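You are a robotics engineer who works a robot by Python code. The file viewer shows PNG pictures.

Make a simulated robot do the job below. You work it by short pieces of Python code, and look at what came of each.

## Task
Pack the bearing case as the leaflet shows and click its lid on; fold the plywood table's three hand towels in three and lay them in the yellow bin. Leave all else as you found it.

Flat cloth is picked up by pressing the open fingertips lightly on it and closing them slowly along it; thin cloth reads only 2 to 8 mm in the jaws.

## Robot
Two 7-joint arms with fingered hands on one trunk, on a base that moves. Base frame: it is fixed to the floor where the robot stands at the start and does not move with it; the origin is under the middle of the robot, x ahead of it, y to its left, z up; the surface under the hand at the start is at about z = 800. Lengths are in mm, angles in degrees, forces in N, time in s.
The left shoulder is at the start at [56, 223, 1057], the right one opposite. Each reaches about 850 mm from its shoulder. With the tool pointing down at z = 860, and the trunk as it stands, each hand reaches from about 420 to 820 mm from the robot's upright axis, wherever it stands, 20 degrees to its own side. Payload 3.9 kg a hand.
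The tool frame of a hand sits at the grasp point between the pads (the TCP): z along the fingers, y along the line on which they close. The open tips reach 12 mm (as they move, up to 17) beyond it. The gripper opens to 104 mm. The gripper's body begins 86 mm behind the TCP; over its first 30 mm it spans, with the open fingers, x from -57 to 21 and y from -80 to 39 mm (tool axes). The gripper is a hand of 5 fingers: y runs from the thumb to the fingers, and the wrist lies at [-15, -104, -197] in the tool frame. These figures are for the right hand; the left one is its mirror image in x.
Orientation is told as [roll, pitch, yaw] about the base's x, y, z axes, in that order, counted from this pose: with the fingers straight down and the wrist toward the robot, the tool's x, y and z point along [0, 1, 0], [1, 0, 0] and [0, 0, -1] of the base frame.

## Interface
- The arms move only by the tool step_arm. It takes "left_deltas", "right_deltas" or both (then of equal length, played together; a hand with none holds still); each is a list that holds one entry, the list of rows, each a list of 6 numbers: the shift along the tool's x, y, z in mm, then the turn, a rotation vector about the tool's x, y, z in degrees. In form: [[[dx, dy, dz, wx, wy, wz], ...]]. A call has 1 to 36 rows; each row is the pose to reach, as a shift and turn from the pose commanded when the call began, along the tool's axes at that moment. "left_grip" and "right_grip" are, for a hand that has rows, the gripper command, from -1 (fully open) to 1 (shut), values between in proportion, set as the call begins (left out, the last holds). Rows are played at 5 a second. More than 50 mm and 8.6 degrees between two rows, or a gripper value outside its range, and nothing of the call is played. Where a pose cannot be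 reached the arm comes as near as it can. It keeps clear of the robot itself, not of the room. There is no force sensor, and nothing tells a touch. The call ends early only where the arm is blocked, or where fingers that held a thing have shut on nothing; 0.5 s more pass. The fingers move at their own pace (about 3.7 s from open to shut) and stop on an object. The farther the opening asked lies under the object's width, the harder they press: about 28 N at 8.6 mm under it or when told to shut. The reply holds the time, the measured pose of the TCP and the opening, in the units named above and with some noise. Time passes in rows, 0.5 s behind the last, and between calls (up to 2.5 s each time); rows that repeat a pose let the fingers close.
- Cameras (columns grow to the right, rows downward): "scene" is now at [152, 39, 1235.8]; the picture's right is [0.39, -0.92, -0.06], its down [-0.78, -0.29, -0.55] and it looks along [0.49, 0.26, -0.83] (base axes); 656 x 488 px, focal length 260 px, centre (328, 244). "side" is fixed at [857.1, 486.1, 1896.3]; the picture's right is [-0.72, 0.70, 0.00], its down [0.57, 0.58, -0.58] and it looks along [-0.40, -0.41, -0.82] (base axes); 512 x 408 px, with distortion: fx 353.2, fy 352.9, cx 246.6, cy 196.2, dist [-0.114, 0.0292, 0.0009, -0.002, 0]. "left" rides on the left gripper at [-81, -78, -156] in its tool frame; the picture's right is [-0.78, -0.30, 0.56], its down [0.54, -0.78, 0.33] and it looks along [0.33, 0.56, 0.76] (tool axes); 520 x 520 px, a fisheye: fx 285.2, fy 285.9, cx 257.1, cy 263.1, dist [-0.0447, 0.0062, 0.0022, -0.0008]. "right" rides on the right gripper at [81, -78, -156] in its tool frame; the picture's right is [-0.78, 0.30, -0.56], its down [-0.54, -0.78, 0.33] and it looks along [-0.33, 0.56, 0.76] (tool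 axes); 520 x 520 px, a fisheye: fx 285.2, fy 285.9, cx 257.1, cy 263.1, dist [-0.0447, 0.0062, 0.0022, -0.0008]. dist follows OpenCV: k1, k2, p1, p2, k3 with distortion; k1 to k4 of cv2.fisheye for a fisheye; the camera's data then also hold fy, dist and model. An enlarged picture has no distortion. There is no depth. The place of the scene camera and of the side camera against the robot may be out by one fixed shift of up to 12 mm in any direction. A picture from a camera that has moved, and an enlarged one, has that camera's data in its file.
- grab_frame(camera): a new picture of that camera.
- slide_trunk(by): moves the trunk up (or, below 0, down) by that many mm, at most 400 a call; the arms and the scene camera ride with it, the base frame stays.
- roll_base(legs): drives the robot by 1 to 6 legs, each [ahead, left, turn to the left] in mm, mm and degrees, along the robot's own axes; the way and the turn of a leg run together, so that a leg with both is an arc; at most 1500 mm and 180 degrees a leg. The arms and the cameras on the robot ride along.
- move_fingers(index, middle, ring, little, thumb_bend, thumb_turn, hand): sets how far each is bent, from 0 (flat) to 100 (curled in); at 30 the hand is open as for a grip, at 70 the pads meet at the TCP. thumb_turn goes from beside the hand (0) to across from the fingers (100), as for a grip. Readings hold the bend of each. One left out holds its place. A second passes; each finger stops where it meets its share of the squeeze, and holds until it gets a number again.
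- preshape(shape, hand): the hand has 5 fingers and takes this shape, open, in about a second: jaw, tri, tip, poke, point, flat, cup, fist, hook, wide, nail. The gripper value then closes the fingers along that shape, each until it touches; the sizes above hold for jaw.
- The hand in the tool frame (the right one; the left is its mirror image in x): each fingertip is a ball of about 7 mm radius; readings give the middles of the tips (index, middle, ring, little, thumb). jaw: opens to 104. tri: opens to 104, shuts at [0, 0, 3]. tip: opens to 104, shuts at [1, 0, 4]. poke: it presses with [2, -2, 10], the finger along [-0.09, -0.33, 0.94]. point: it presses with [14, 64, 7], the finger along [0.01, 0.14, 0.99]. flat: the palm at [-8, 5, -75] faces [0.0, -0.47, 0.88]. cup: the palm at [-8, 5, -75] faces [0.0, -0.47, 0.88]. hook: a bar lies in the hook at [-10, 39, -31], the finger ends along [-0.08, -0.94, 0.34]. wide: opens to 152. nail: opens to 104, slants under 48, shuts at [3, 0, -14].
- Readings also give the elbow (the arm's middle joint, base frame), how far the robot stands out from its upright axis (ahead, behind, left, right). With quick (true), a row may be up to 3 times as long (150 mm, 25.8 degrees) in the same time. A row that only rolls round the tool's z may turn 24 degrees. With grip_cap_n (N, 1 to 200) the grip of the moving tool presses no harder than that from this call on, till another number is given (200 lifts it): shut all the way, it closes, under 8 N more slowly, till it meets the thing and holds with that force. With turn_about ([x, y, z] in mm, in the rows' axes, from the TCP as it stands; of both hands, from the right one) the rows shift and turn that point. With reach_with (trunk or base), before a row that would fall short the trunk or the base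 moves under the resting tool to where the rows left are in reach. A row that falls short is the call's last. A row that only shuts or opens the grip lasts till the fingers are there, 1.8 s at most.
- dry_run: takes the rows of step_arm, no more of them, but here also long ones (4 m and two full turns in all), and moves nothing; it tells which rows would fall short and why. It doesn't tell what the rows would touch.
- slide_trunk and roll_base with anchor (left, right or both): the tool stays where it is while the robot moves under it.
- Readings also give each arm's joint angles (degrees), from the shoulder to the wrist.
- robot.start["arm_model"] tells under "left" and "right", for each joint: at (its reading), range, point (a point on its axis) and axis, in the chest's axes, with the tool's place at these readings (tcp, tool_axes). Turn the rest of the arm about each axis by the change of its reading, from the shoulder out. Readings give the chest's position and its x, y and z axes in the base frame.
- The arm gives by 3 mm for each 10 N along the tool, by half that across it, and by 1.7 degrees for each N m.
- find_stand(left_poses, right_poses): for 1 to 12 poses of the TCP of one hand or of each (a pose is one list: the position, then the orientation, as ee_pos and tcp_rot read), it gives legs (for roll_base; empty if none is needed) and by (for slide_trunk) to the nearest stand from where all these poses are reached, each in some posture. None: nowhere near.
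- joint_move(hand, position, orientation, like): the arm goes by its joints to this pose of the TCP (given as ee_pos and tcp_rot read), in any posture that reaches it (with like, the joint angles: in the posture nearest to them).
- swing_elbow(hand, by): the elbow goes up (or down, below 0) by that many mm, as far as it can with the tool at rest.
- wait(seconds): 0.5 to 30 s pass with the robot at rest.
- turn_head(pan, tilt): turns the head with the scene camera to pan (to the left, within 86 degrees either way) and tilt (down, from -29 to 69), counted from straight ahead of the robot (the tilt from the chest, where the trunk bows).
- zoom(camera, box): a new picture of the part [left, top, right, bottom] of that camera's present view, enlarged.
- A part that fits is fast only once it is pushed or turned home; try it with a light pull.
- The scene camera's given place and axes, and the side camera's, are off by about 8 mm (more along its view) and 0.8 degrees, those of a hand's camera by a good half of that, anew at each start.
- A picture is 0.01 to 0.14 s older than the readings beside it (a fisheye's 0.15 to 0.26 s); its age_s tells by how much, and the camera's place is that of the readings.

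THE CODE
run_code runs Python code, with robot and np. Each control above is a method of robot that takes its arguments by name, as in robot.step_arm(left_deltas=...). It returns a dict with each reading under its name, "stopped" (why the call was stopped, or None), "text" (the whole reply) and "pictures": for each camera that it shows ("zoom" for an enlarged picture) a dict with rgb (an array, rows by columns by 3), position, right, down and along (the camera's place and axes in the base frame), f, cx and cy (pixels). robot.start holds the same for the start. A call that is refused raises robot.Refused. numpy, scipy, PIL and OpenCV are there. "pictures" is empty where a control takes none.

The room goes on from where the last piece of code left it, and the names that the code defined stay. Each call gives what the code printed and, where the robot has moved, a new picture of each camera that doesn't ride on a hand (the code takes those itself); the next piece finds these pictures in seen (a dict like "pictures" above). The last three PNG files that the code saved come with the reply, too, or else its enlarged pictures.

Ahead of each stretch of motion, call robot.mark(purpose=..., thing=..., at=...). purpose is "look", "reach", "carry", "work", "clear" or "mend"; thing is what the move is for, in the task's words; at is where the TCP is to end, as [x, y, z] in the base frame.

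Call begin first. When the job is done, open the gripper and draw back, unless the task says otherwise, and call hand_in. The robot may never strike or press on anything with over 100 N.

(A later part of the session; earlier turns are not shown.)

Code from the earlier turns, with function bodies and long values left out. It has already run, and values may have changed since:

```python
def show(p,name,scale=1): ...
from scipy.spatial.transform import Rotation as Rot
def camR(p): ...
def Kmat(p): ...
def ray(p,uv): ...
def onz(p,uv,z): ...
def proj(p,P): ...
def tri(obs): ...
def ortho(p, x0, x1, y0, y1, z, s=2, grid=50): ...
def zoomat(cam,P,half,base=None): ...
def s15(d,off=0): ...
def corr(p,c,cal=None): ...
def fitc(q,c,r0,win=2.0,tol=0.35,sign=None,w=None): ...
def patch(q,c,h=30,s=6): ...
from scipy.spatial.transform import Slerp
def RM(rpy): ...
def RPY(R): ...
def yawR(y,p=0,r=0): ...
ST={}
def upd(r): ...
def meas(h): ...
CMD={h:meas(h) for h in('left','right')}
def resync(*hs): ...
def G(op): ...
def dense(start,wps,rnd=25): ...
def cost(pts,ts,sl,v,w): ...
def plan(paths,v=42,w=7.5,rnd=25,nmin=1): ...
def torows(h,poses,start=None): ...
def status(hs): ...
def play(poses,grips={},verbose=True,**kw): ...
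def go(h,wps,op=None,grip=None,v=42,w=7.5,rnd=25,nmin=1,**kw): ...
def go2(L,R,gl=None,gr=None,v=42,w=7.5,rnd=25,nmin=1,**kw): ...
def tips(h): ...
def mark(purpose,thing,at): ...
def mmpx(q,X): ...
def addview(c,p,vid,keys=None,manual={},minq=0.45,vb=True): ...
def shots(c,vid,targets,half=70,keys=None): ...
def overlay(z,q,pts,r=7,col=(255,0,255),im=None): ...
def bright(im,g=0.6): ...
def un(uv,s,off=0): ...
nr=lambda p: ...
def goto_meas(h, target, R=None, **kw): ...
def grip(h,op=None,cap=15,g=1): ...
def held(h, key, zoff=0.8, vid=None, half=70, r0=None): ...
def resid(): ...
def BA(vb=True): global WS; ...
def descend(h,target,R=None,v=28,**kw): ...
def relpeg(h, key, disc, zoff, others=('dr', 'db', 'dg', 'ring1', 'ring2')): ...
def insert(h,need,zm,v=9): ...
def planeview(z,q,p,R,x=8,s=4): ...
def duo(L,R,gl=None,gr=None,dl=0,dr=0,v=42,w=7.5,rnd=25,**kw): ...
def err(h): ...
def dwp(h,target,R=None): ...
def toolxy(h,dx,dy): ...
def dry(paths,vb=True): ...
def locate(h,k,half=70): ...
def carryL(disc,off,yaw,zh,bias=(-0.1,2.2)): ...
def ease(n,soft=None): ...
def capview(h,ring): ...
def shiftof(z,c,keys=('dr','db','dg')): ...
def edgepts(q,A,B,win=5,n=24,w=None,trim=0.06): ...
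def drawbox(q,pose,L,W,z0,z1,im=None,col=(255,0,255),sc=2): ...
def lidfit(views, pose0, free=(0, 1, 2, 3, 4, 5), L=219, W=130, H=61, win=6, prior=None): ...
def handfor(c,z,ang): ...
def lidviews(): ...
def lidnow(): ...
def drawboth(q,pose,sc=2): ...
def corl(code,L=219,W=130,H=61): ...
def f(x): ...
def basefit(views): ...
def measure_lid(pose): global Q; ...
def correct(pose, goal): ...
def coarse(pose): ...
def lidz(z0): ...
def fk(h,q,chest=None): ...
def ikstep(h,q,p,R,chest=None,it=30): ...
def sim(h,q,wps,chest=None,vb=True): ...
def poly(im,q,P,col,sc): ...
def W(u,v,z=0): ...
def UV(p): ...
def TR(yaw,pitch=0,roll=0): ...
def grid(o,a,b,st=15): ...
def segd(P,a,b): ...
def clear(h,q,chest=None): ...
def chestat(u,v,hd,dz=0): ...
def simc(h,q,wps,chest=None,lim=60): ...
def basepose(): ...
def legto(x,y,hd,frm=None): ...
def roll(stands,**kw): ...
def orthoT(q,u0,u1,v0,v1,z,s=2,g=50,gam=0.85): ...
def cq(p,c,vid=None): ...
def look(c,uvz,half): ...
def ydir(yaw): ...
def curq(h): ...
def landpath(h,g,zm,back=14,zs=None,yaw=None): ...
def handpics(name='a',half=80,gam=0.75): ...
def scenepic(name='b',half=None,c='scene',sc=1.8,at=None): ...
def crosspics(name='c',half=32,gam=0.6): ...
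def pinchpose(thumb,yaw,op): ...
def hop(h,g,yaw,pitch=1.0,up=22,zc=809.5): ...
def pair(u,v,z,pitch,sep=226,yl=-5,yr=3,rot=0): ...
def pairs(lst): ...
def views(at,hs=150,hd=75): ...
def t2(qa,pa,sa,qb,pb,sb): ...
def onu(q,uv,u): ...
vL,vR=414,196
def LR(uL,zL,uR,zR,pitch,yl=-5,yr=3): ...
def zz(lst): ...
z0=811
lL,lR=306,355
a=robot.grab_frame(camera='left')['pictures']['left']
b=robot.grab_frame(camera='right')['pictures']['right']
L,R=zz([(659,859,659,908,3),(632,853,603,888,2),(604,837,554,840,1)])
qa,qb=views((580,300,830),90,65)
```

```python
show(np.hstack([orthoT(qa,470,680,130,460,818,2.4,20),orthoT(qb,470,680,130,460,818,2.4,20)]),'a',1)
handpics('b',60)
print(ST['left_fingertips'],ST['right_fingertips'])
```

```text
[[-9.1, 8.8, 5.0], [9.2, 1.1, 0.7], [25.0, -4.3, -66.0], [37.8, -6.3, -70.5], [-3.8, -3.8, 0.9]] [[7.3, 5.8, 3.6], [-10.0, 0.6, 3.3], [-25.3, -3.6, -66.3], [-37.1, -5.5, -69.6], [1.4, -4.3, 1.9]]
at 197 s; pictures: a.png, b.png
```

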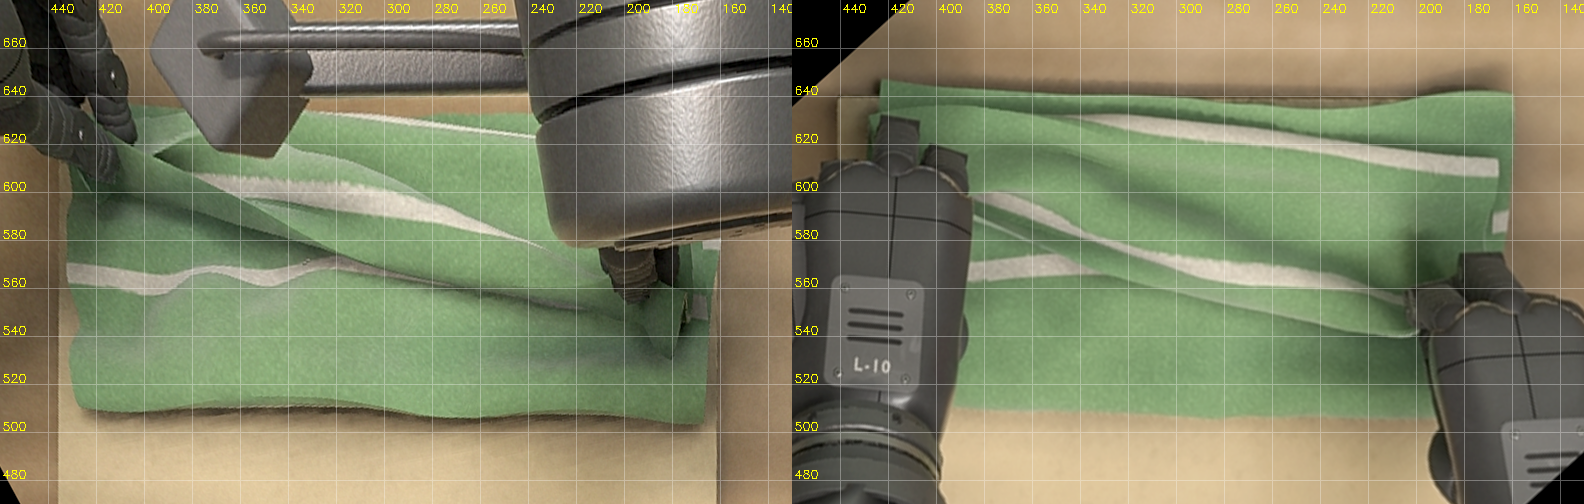

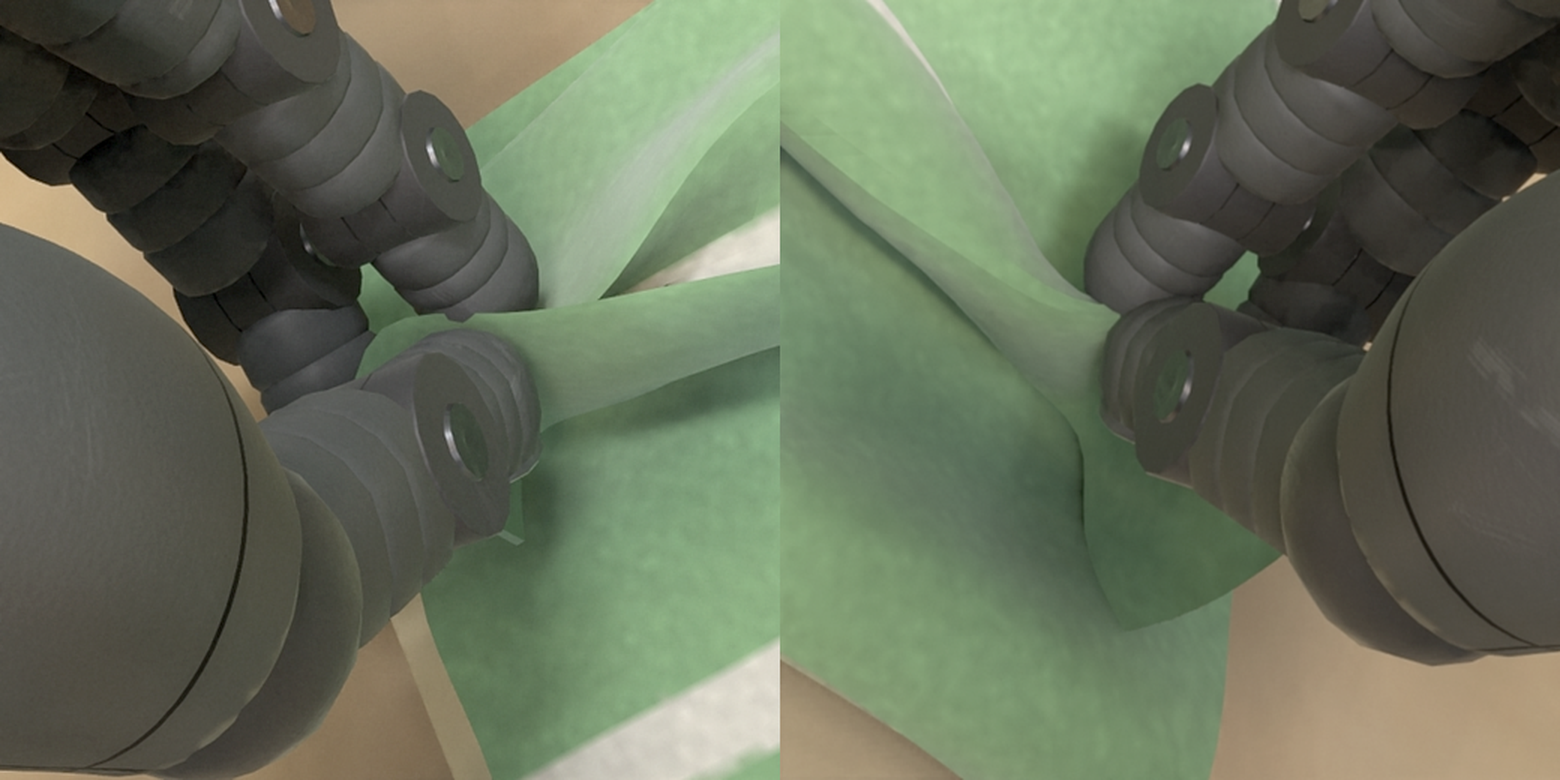

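```python
L,R=zz([(609,823,562,823,1)])
r=go2(L,R,v=8,rnd=0)
def lin(h,target,n,R=None,hold=0):
    p0,R0=CMD[h]; R=R0 if R is None else R
    sl=Slerp([0,1],Rot.from_matrix([R0,R]))
    return [(p0+(target-p0)*t,sl(t).as_matrix()) for t in np.r_[np.arange(1,n+1)/n,np.ones(hold)]]
from scipy.spatial.transform import Slerp
r=play({'left':lin('left',W(566,vL+2,823),12),'right':lin('right',W(544,vR-1,823),6,hold=6)},{'left':G(64),'right':G(30)})
print(ST['left_fingertips'],ST['right_fingertips'])
qa,qb=views((580,300,830),90,65)
handpics('c',90)
```

```text
left pos [580.3 451.9 827. ] rot [ 0.  -1.6 -1.4] err [ 0.87 -2.56  4.  ] open 0.4 elbow [245.0, 672.0, 1036.0] t 198.2
right pos [546.7 231.6 825.2] rot [ 0.  -0.9  6.9] err [-0.67 -2.17  2.2 ] open 0.0 elbow [442.0, -96.0, 1074.0] t 198.2
left pos [536.9 451.7 824.6] rot [ 0.1 -1.5 -1.4] err [ 0.51 -1.83  1.6 ] open 62.5 elbow [216.0, 686.0, 1036.0] t 201.1
right pos [528.9 229.2 824.5] rot [-0.1 -0.9  6.9] err [-0.58 -2.35  1.5 ] open 30.0 elbow [442.0, -98.0, 1074.0] t 201.1
[[-9.3, 39.3, 4.7], [9.5, 39.1, 3.9], [25.7, -7.7, -54.9], [36.9, -8.2, -62.7], [0.1, -40.2, 2.8]] [[8.8, 21.8, 4.2], [-9.1, 22.0, 3.7], [-24.9, -7.1, -54.8], [-36.0, -7.6, -59.8], [-0.4, -22.9, 2.3]]
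at 201 s; pictures: scene, side, a.png, b.png, c.png
```

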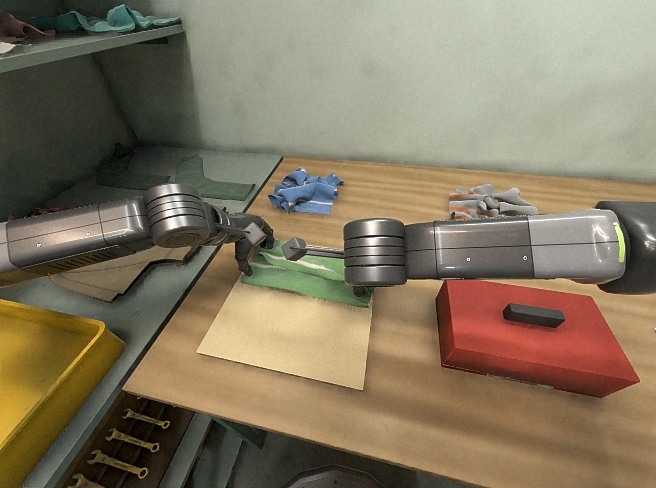

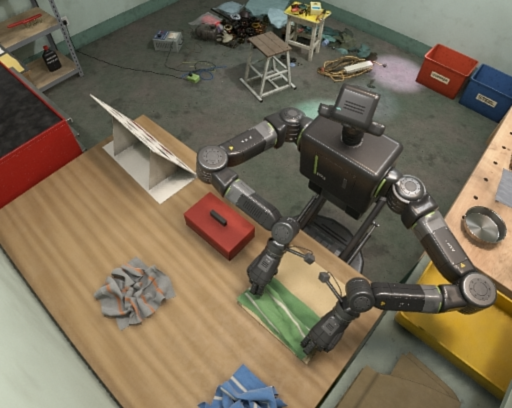

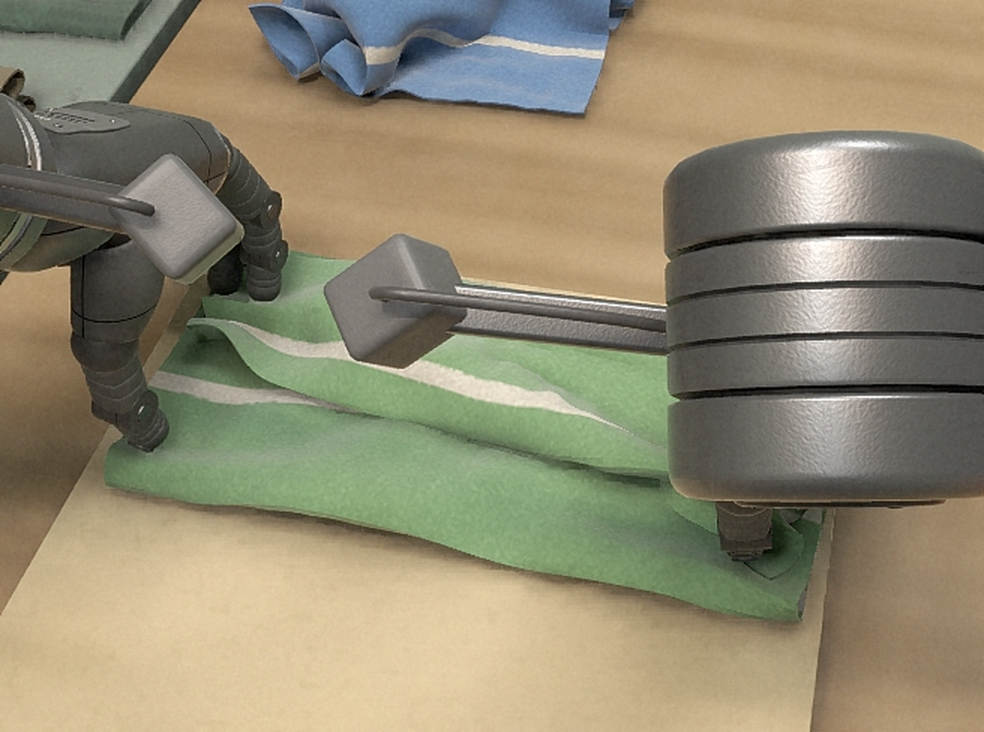

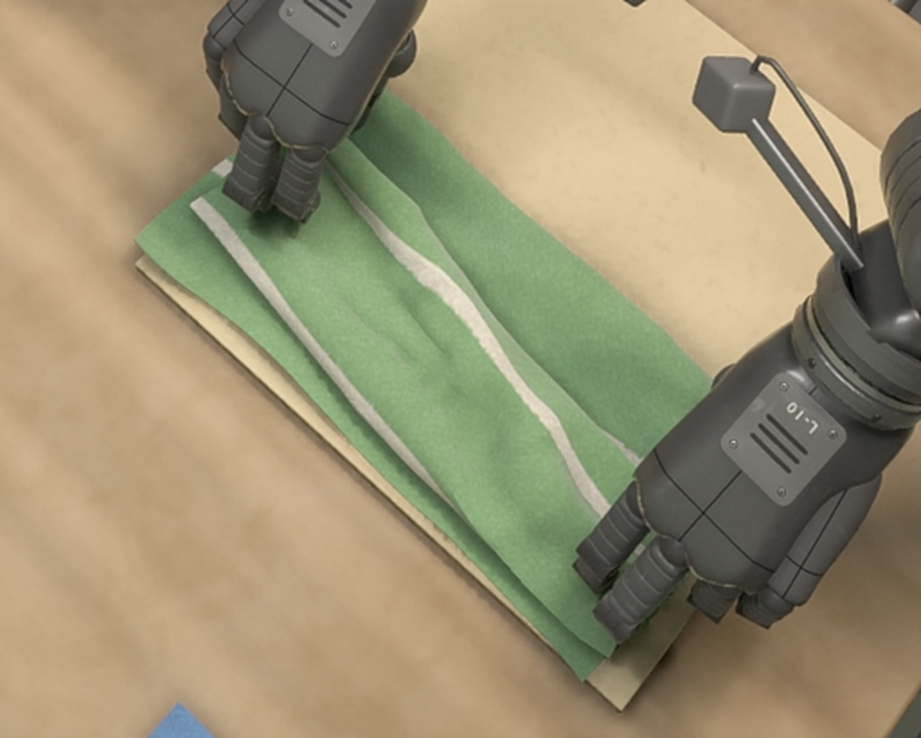

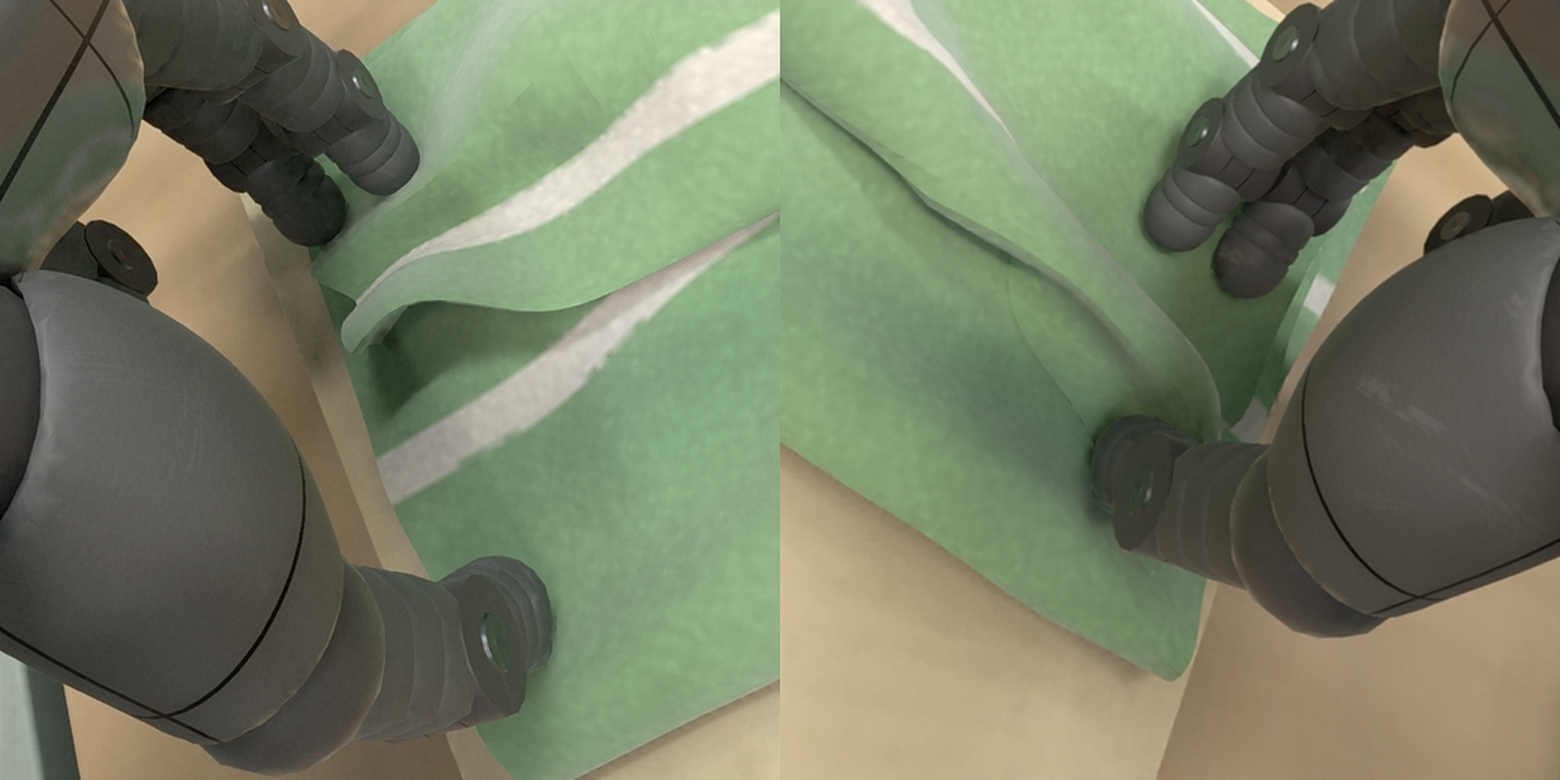

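```python
P=(575,405,822)
ql=look('left',P,55); qr=look('right',P,40); qs=look('scene',P,30)
show(np.hstack([bright(ql['rgb'],0.8),bright(qr['rgb'],0.8)]),'a',1.6); show(bright(qs['rgb'],0.8),'b',1.5)
show(np.hstack([orthoT(qa,470,680,130,460,815,2.4,20),orthoT(qb,470,680,130,460,815,2.4,20)]),'c',1)
print(tips('left'))
```

```text
[[576.07 441.45 820.91]
 [576.31 460.25 821.74]
 [528.39 477.52 879.32]
 [527.96 488.72 887.13]
 [496.8  452.78 820.75]]
at 201 s; pictures: a.png, b.png, c.png
```

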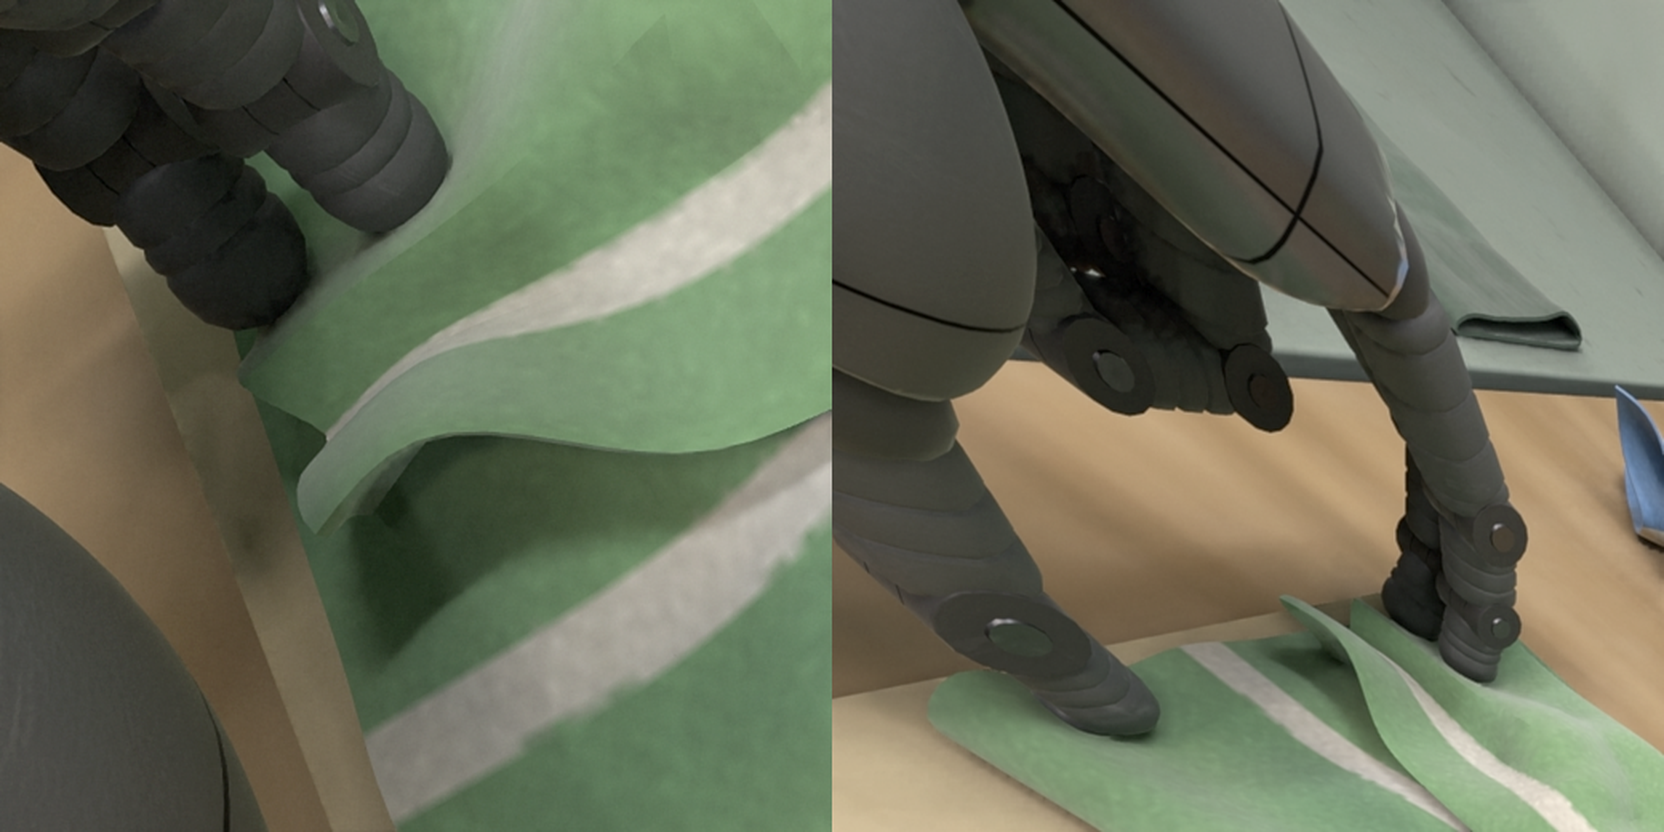

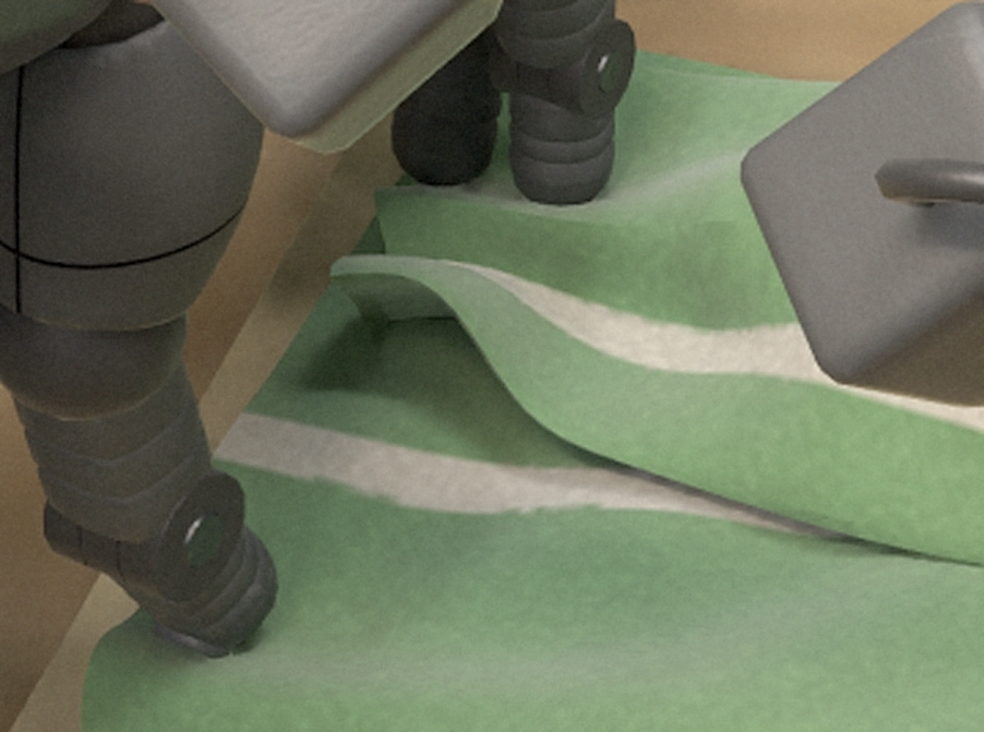

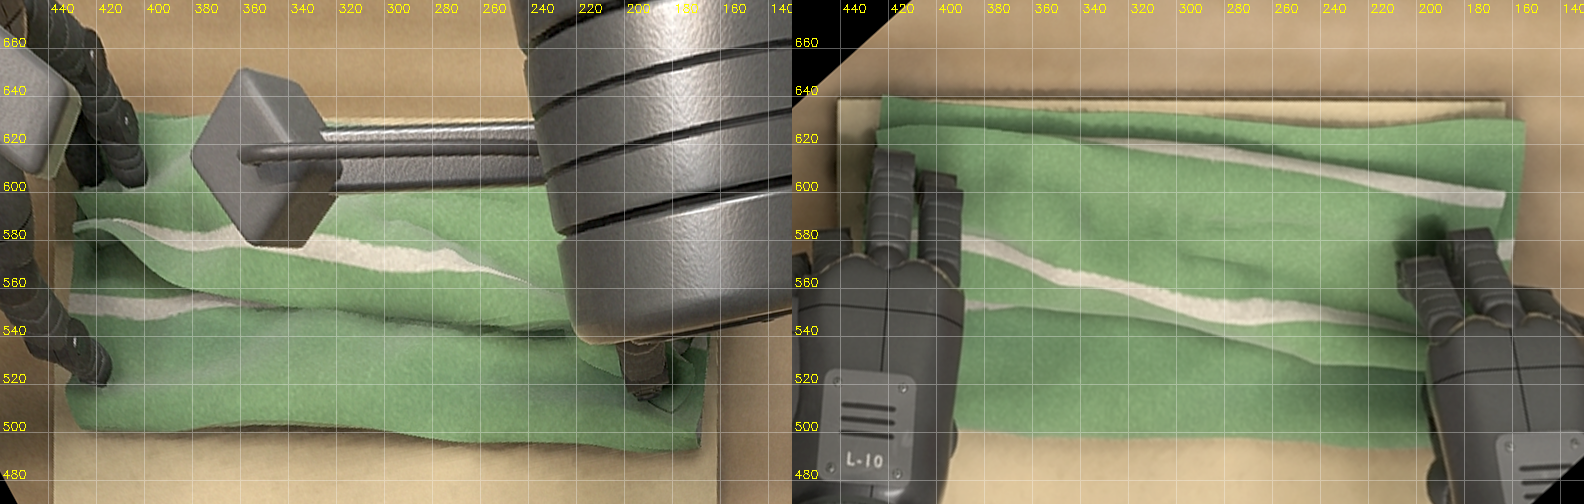

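```python
def T3(*obs):
    X,e=tri([(q,un(p,s,o)) for q,p,s,o in obs]); print(UV(X).round(1),e); return UV(X)
T3((ql,(320,533),1.6,0),(qs,(332,274),1.5,0),(qr,(1283,600),1.6,832))
T3((ql,(243,380),1.6,0),(qs,(376,190),1.5,0),(qr,(1353,601),1.6,832))
T3((ql,(392,523),1.6,0),(qs,(385,322),1.5,0))
# edge curve: match by epipolar search
def curve(q,pts,s,o=0): 
    pts=np.array(pts,float); t=np.linspace(0,len(pts)-1,60); return [un((np.interp(k,range(len(pts)),pts[:,0]),np.interp(k,range(len(pts)),pts[:,1])),s,o) for k in t]
cr=curve(qr,[(1300,613),(1330,638),(1350,662),(1366,700),(1380,742),(1400,765),(1440,810),(1458,831)],1.6,832)
for p in [(380,470),(440,437),(520,438),(600,448),(700,452),(800,425)]:
    best=min((tri([(ql,un(p,1.6)),(qr,c)]) for c in cr),key=lambda r:r[1][0]); print(p,UV(best[0]).round(1),best[1])
cs=curve(qr,[(1340,632),(1380,660),(1410,685),(1450,730),(1510,778),(1580,825)],1.6,832)
for p in [(400,368),(470,330),(560,298),(660,255),(780,170)]:
    best=min((tri([(ql,un(p,1.6)),(qr,c)]) for c in cs),key=lambda r:r[1][0]); print('stripe',p,UV(best[0]).round(1),best[1])
print([UV(t).round(1) for t in tips('left')[[0,1,4]]],[UV(t).round(1) for t in tips('right')[[0,1,4]]])
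```

```text
[565.4 415.4 837.9] [0.2, 0.7, 0.7]
[587.5 420.7 829.7] [0.7, 0.5, 0.2]
[573.6 417.2 818.2] [0.8, 0.8]
(380, 470) [569.9 410.5 832.4] [0.1, 0.1]
(440, 437) [562.7 400.2 842.1] [0.5, 0.5]
(520, 438) [549.4 388.  859.3] [0.0, 0.0]
(600, 448) [559.8 392.3 832.1] [0.1, 0.1]
(700, 452) [555.  385.8 830.8] [0.0, 0.0]
(800, 425) [546.5 375.3 842.4] [0.0, 0.0]
stripe (400, 368) [592.3 414.6 808.9] [0.0, 0.0]
stripe (470, 330) [608.2 416.  781.6] [0.1, 0.1]
stripe (560, 298) [586.2 395.8 810.6] [0.0, 0.0]
stripe (660, 255) [572.7 381.1 828.1] [0.1, 0.1]
stripe (780, 170) [572.4 368.9 827.8] [0.1, 0.1]
[array([604.8, 401.2, 820.9]), array([606.3, 420. , 821.7]), array([526.4, 417.9, 820.7])] [array([564.6, 202.6, 820.6]), array([565.8, 184.8, 821.2]), array([520.5, 191.1, 821.8])]
at 201 s; pictures: none, as the robot has not moved
```

```python
mark('mend','green hand towel',W(574,402,829))
Rl=TR(-5,1)
p=[(W(566,414,840),Rl),(W(565,409,845),Rl),(W(564,405,845),Rl),(W(563,403,845),Rl),(W(561,402,845),Rl),(W(560,402,842),Rl),(W(560,402,834),Rl),(W(560,402,829),Rl)]
r=play({'left':p},{'left':G(28)})
print([UV(t).round(1) for t in tips('left')[[0,1,4]]])
P=(570,402,826)
ql=look('left',P,55); qr=look('right',P,35)
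show(np.hstack([bright(ql['rgb'],0.8),bright(qr['rgb'],0.8)]),'a',1.5)
```

```text
left pos [531.3 437.1 830.6] rot [ 0.1 -1.4 -1.4] err [-0.06 -2.06  1.6 ] open 25.9 elbow [223.0, 683.0, 1039.0] t 203.0
[array([580.4, 390.1, 827. ]), array([582. , 406.3, 826.7]), array([538.4, 401.3, 827.4])]
at 203 s; pictures: scene, side, a.png
```

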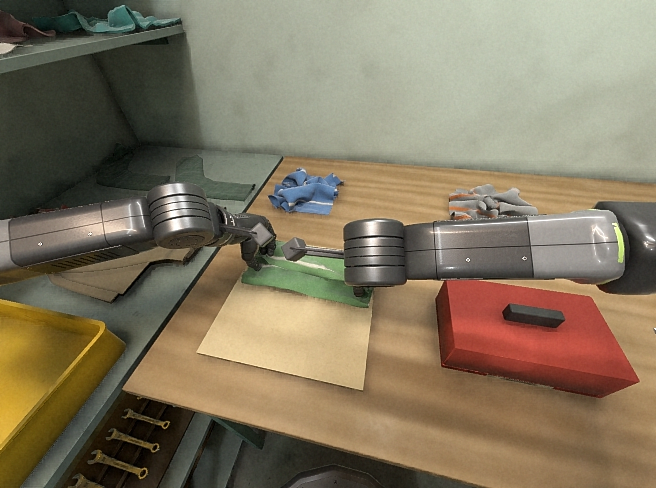

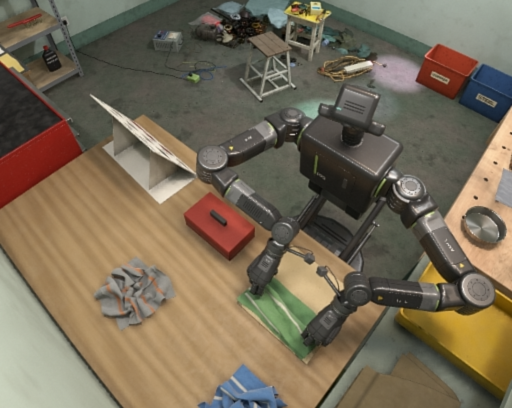

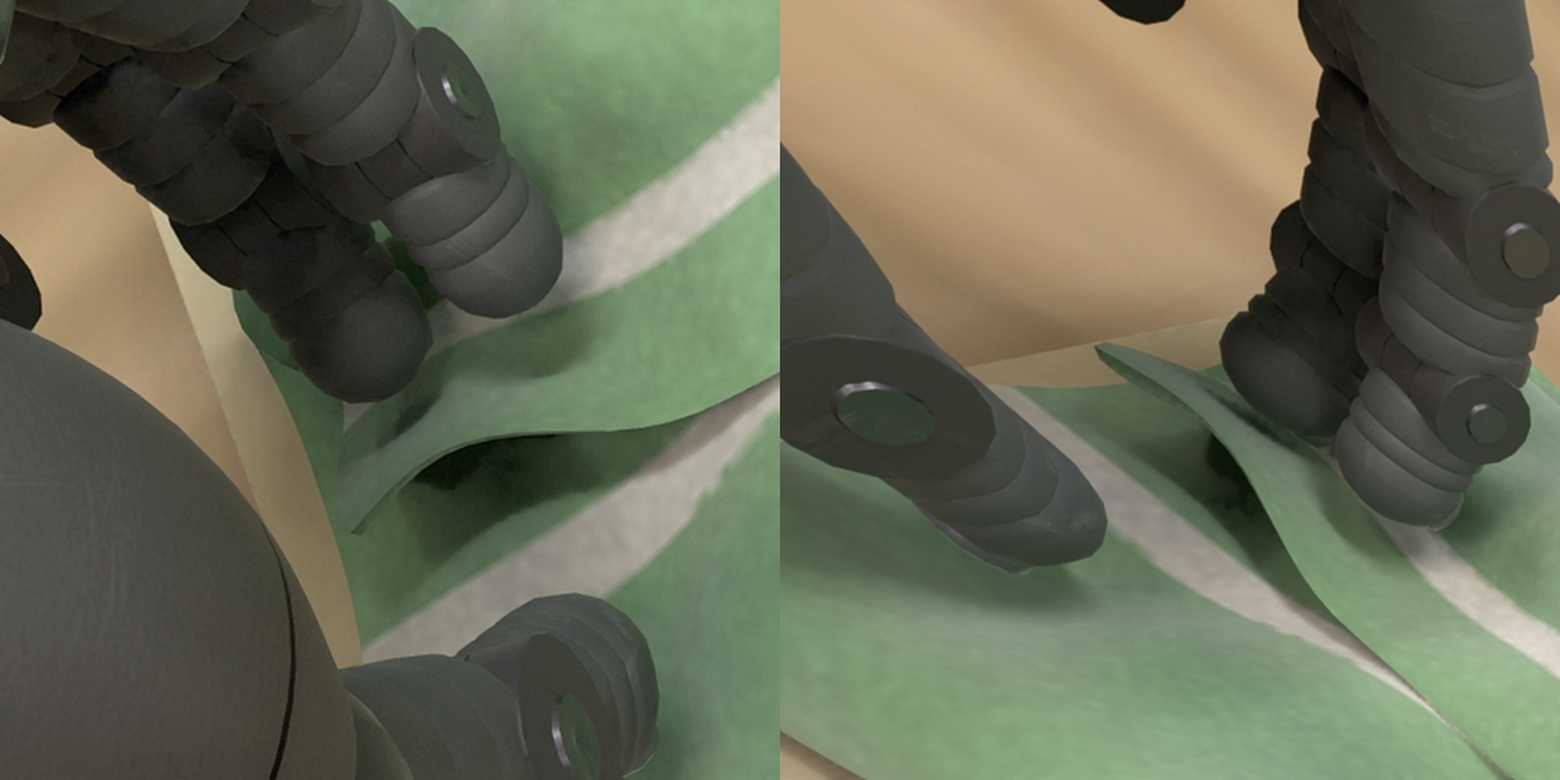

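```python
p=[(W(560,403,825),Rl),(W(563,403,824.5),Rl),(W(566,403,824.5),Rl),(W(569,403,824.5),Rl),(W(572,403,825),Rl),(W(573,403,825),Rl),(W(573,403,825),Rl)]
r=play({'left':p},{'left':1},grip_cap_n=20)
print(ST['left_fingertips'])
ql=look('left',P,55); qr=look('right',P,35)
show(np.hstack([bright(ql['rgb'],0.8),bright(qr['rgb'],0.8)]),'a',1.5)
```

```text
left pos [544.8 438.9 826.8] rot [ 0.1 -1.5 -1.4] err [ 0.54 -2.14  1.8 ] open 0.0 elbow [231.0, 679.0, 1037.0] t 204.9
[[-11.8, -1.0, 3.2], [9.4, 1.1, 3.9], [24.6, -6.8, -59.0], [37.3, -8.0, -65.1], [-0.7, -1.8, 2.1]]
at 205 s; pictures: scene, side, a.png
```

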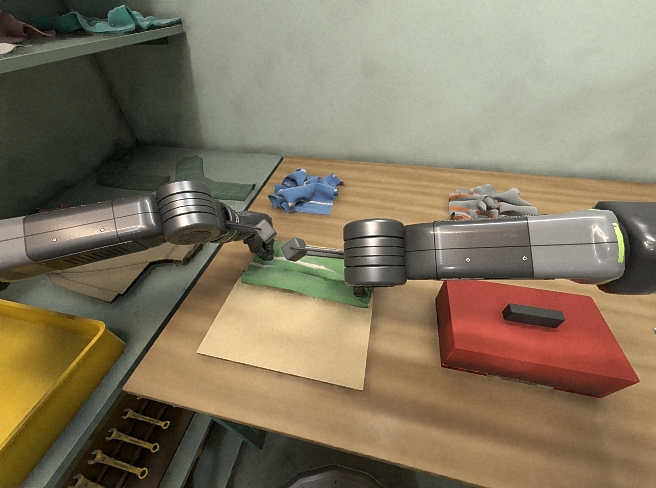

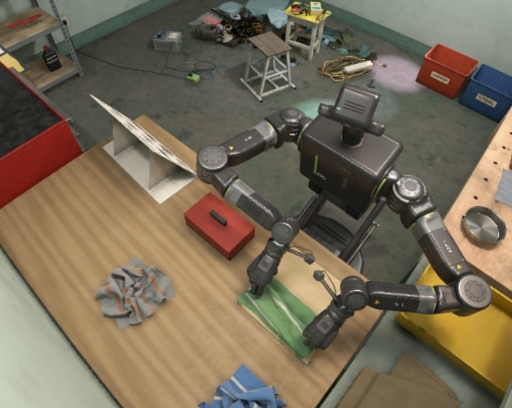

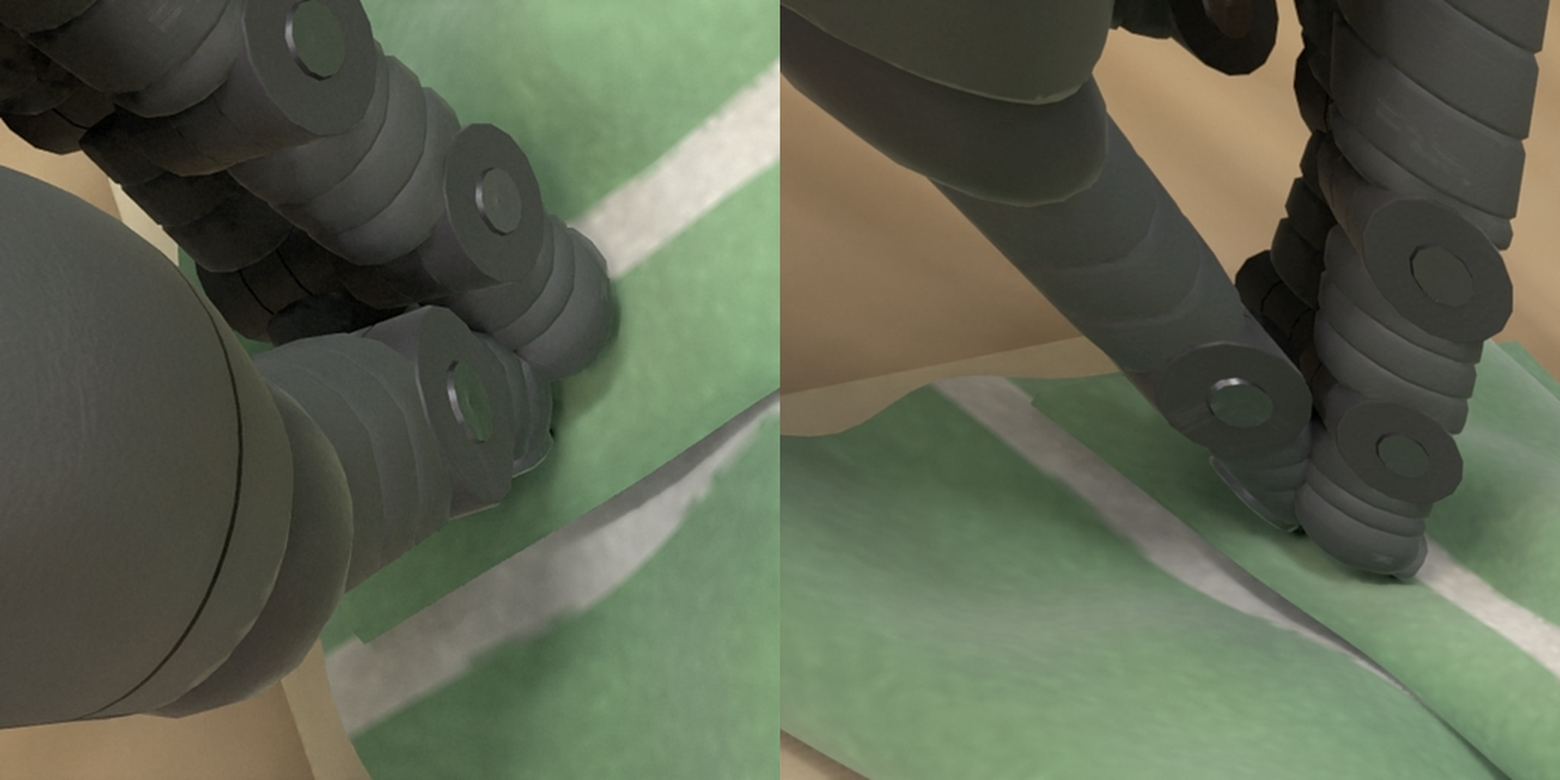

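```python
qa,qb=views((570,300,820),80,60)
ql=look('left',(560,350,816),150); qr=look('right',(560,280,816),170)
show(np.vstack([np.hstack([orthoT(qa,470,660,140,450,816,2.5,20),orthoT(qb,470,660,140,450,816,2.5,20)]),np.hstack([orthoT(ql,470,660,140,450,816,2.5,20),orthoT(qr,470,660,140,450,816,2.5,20)])]),'c',1)
```

```text
at 209 s; pictures: a.png, b.png, c.png
```

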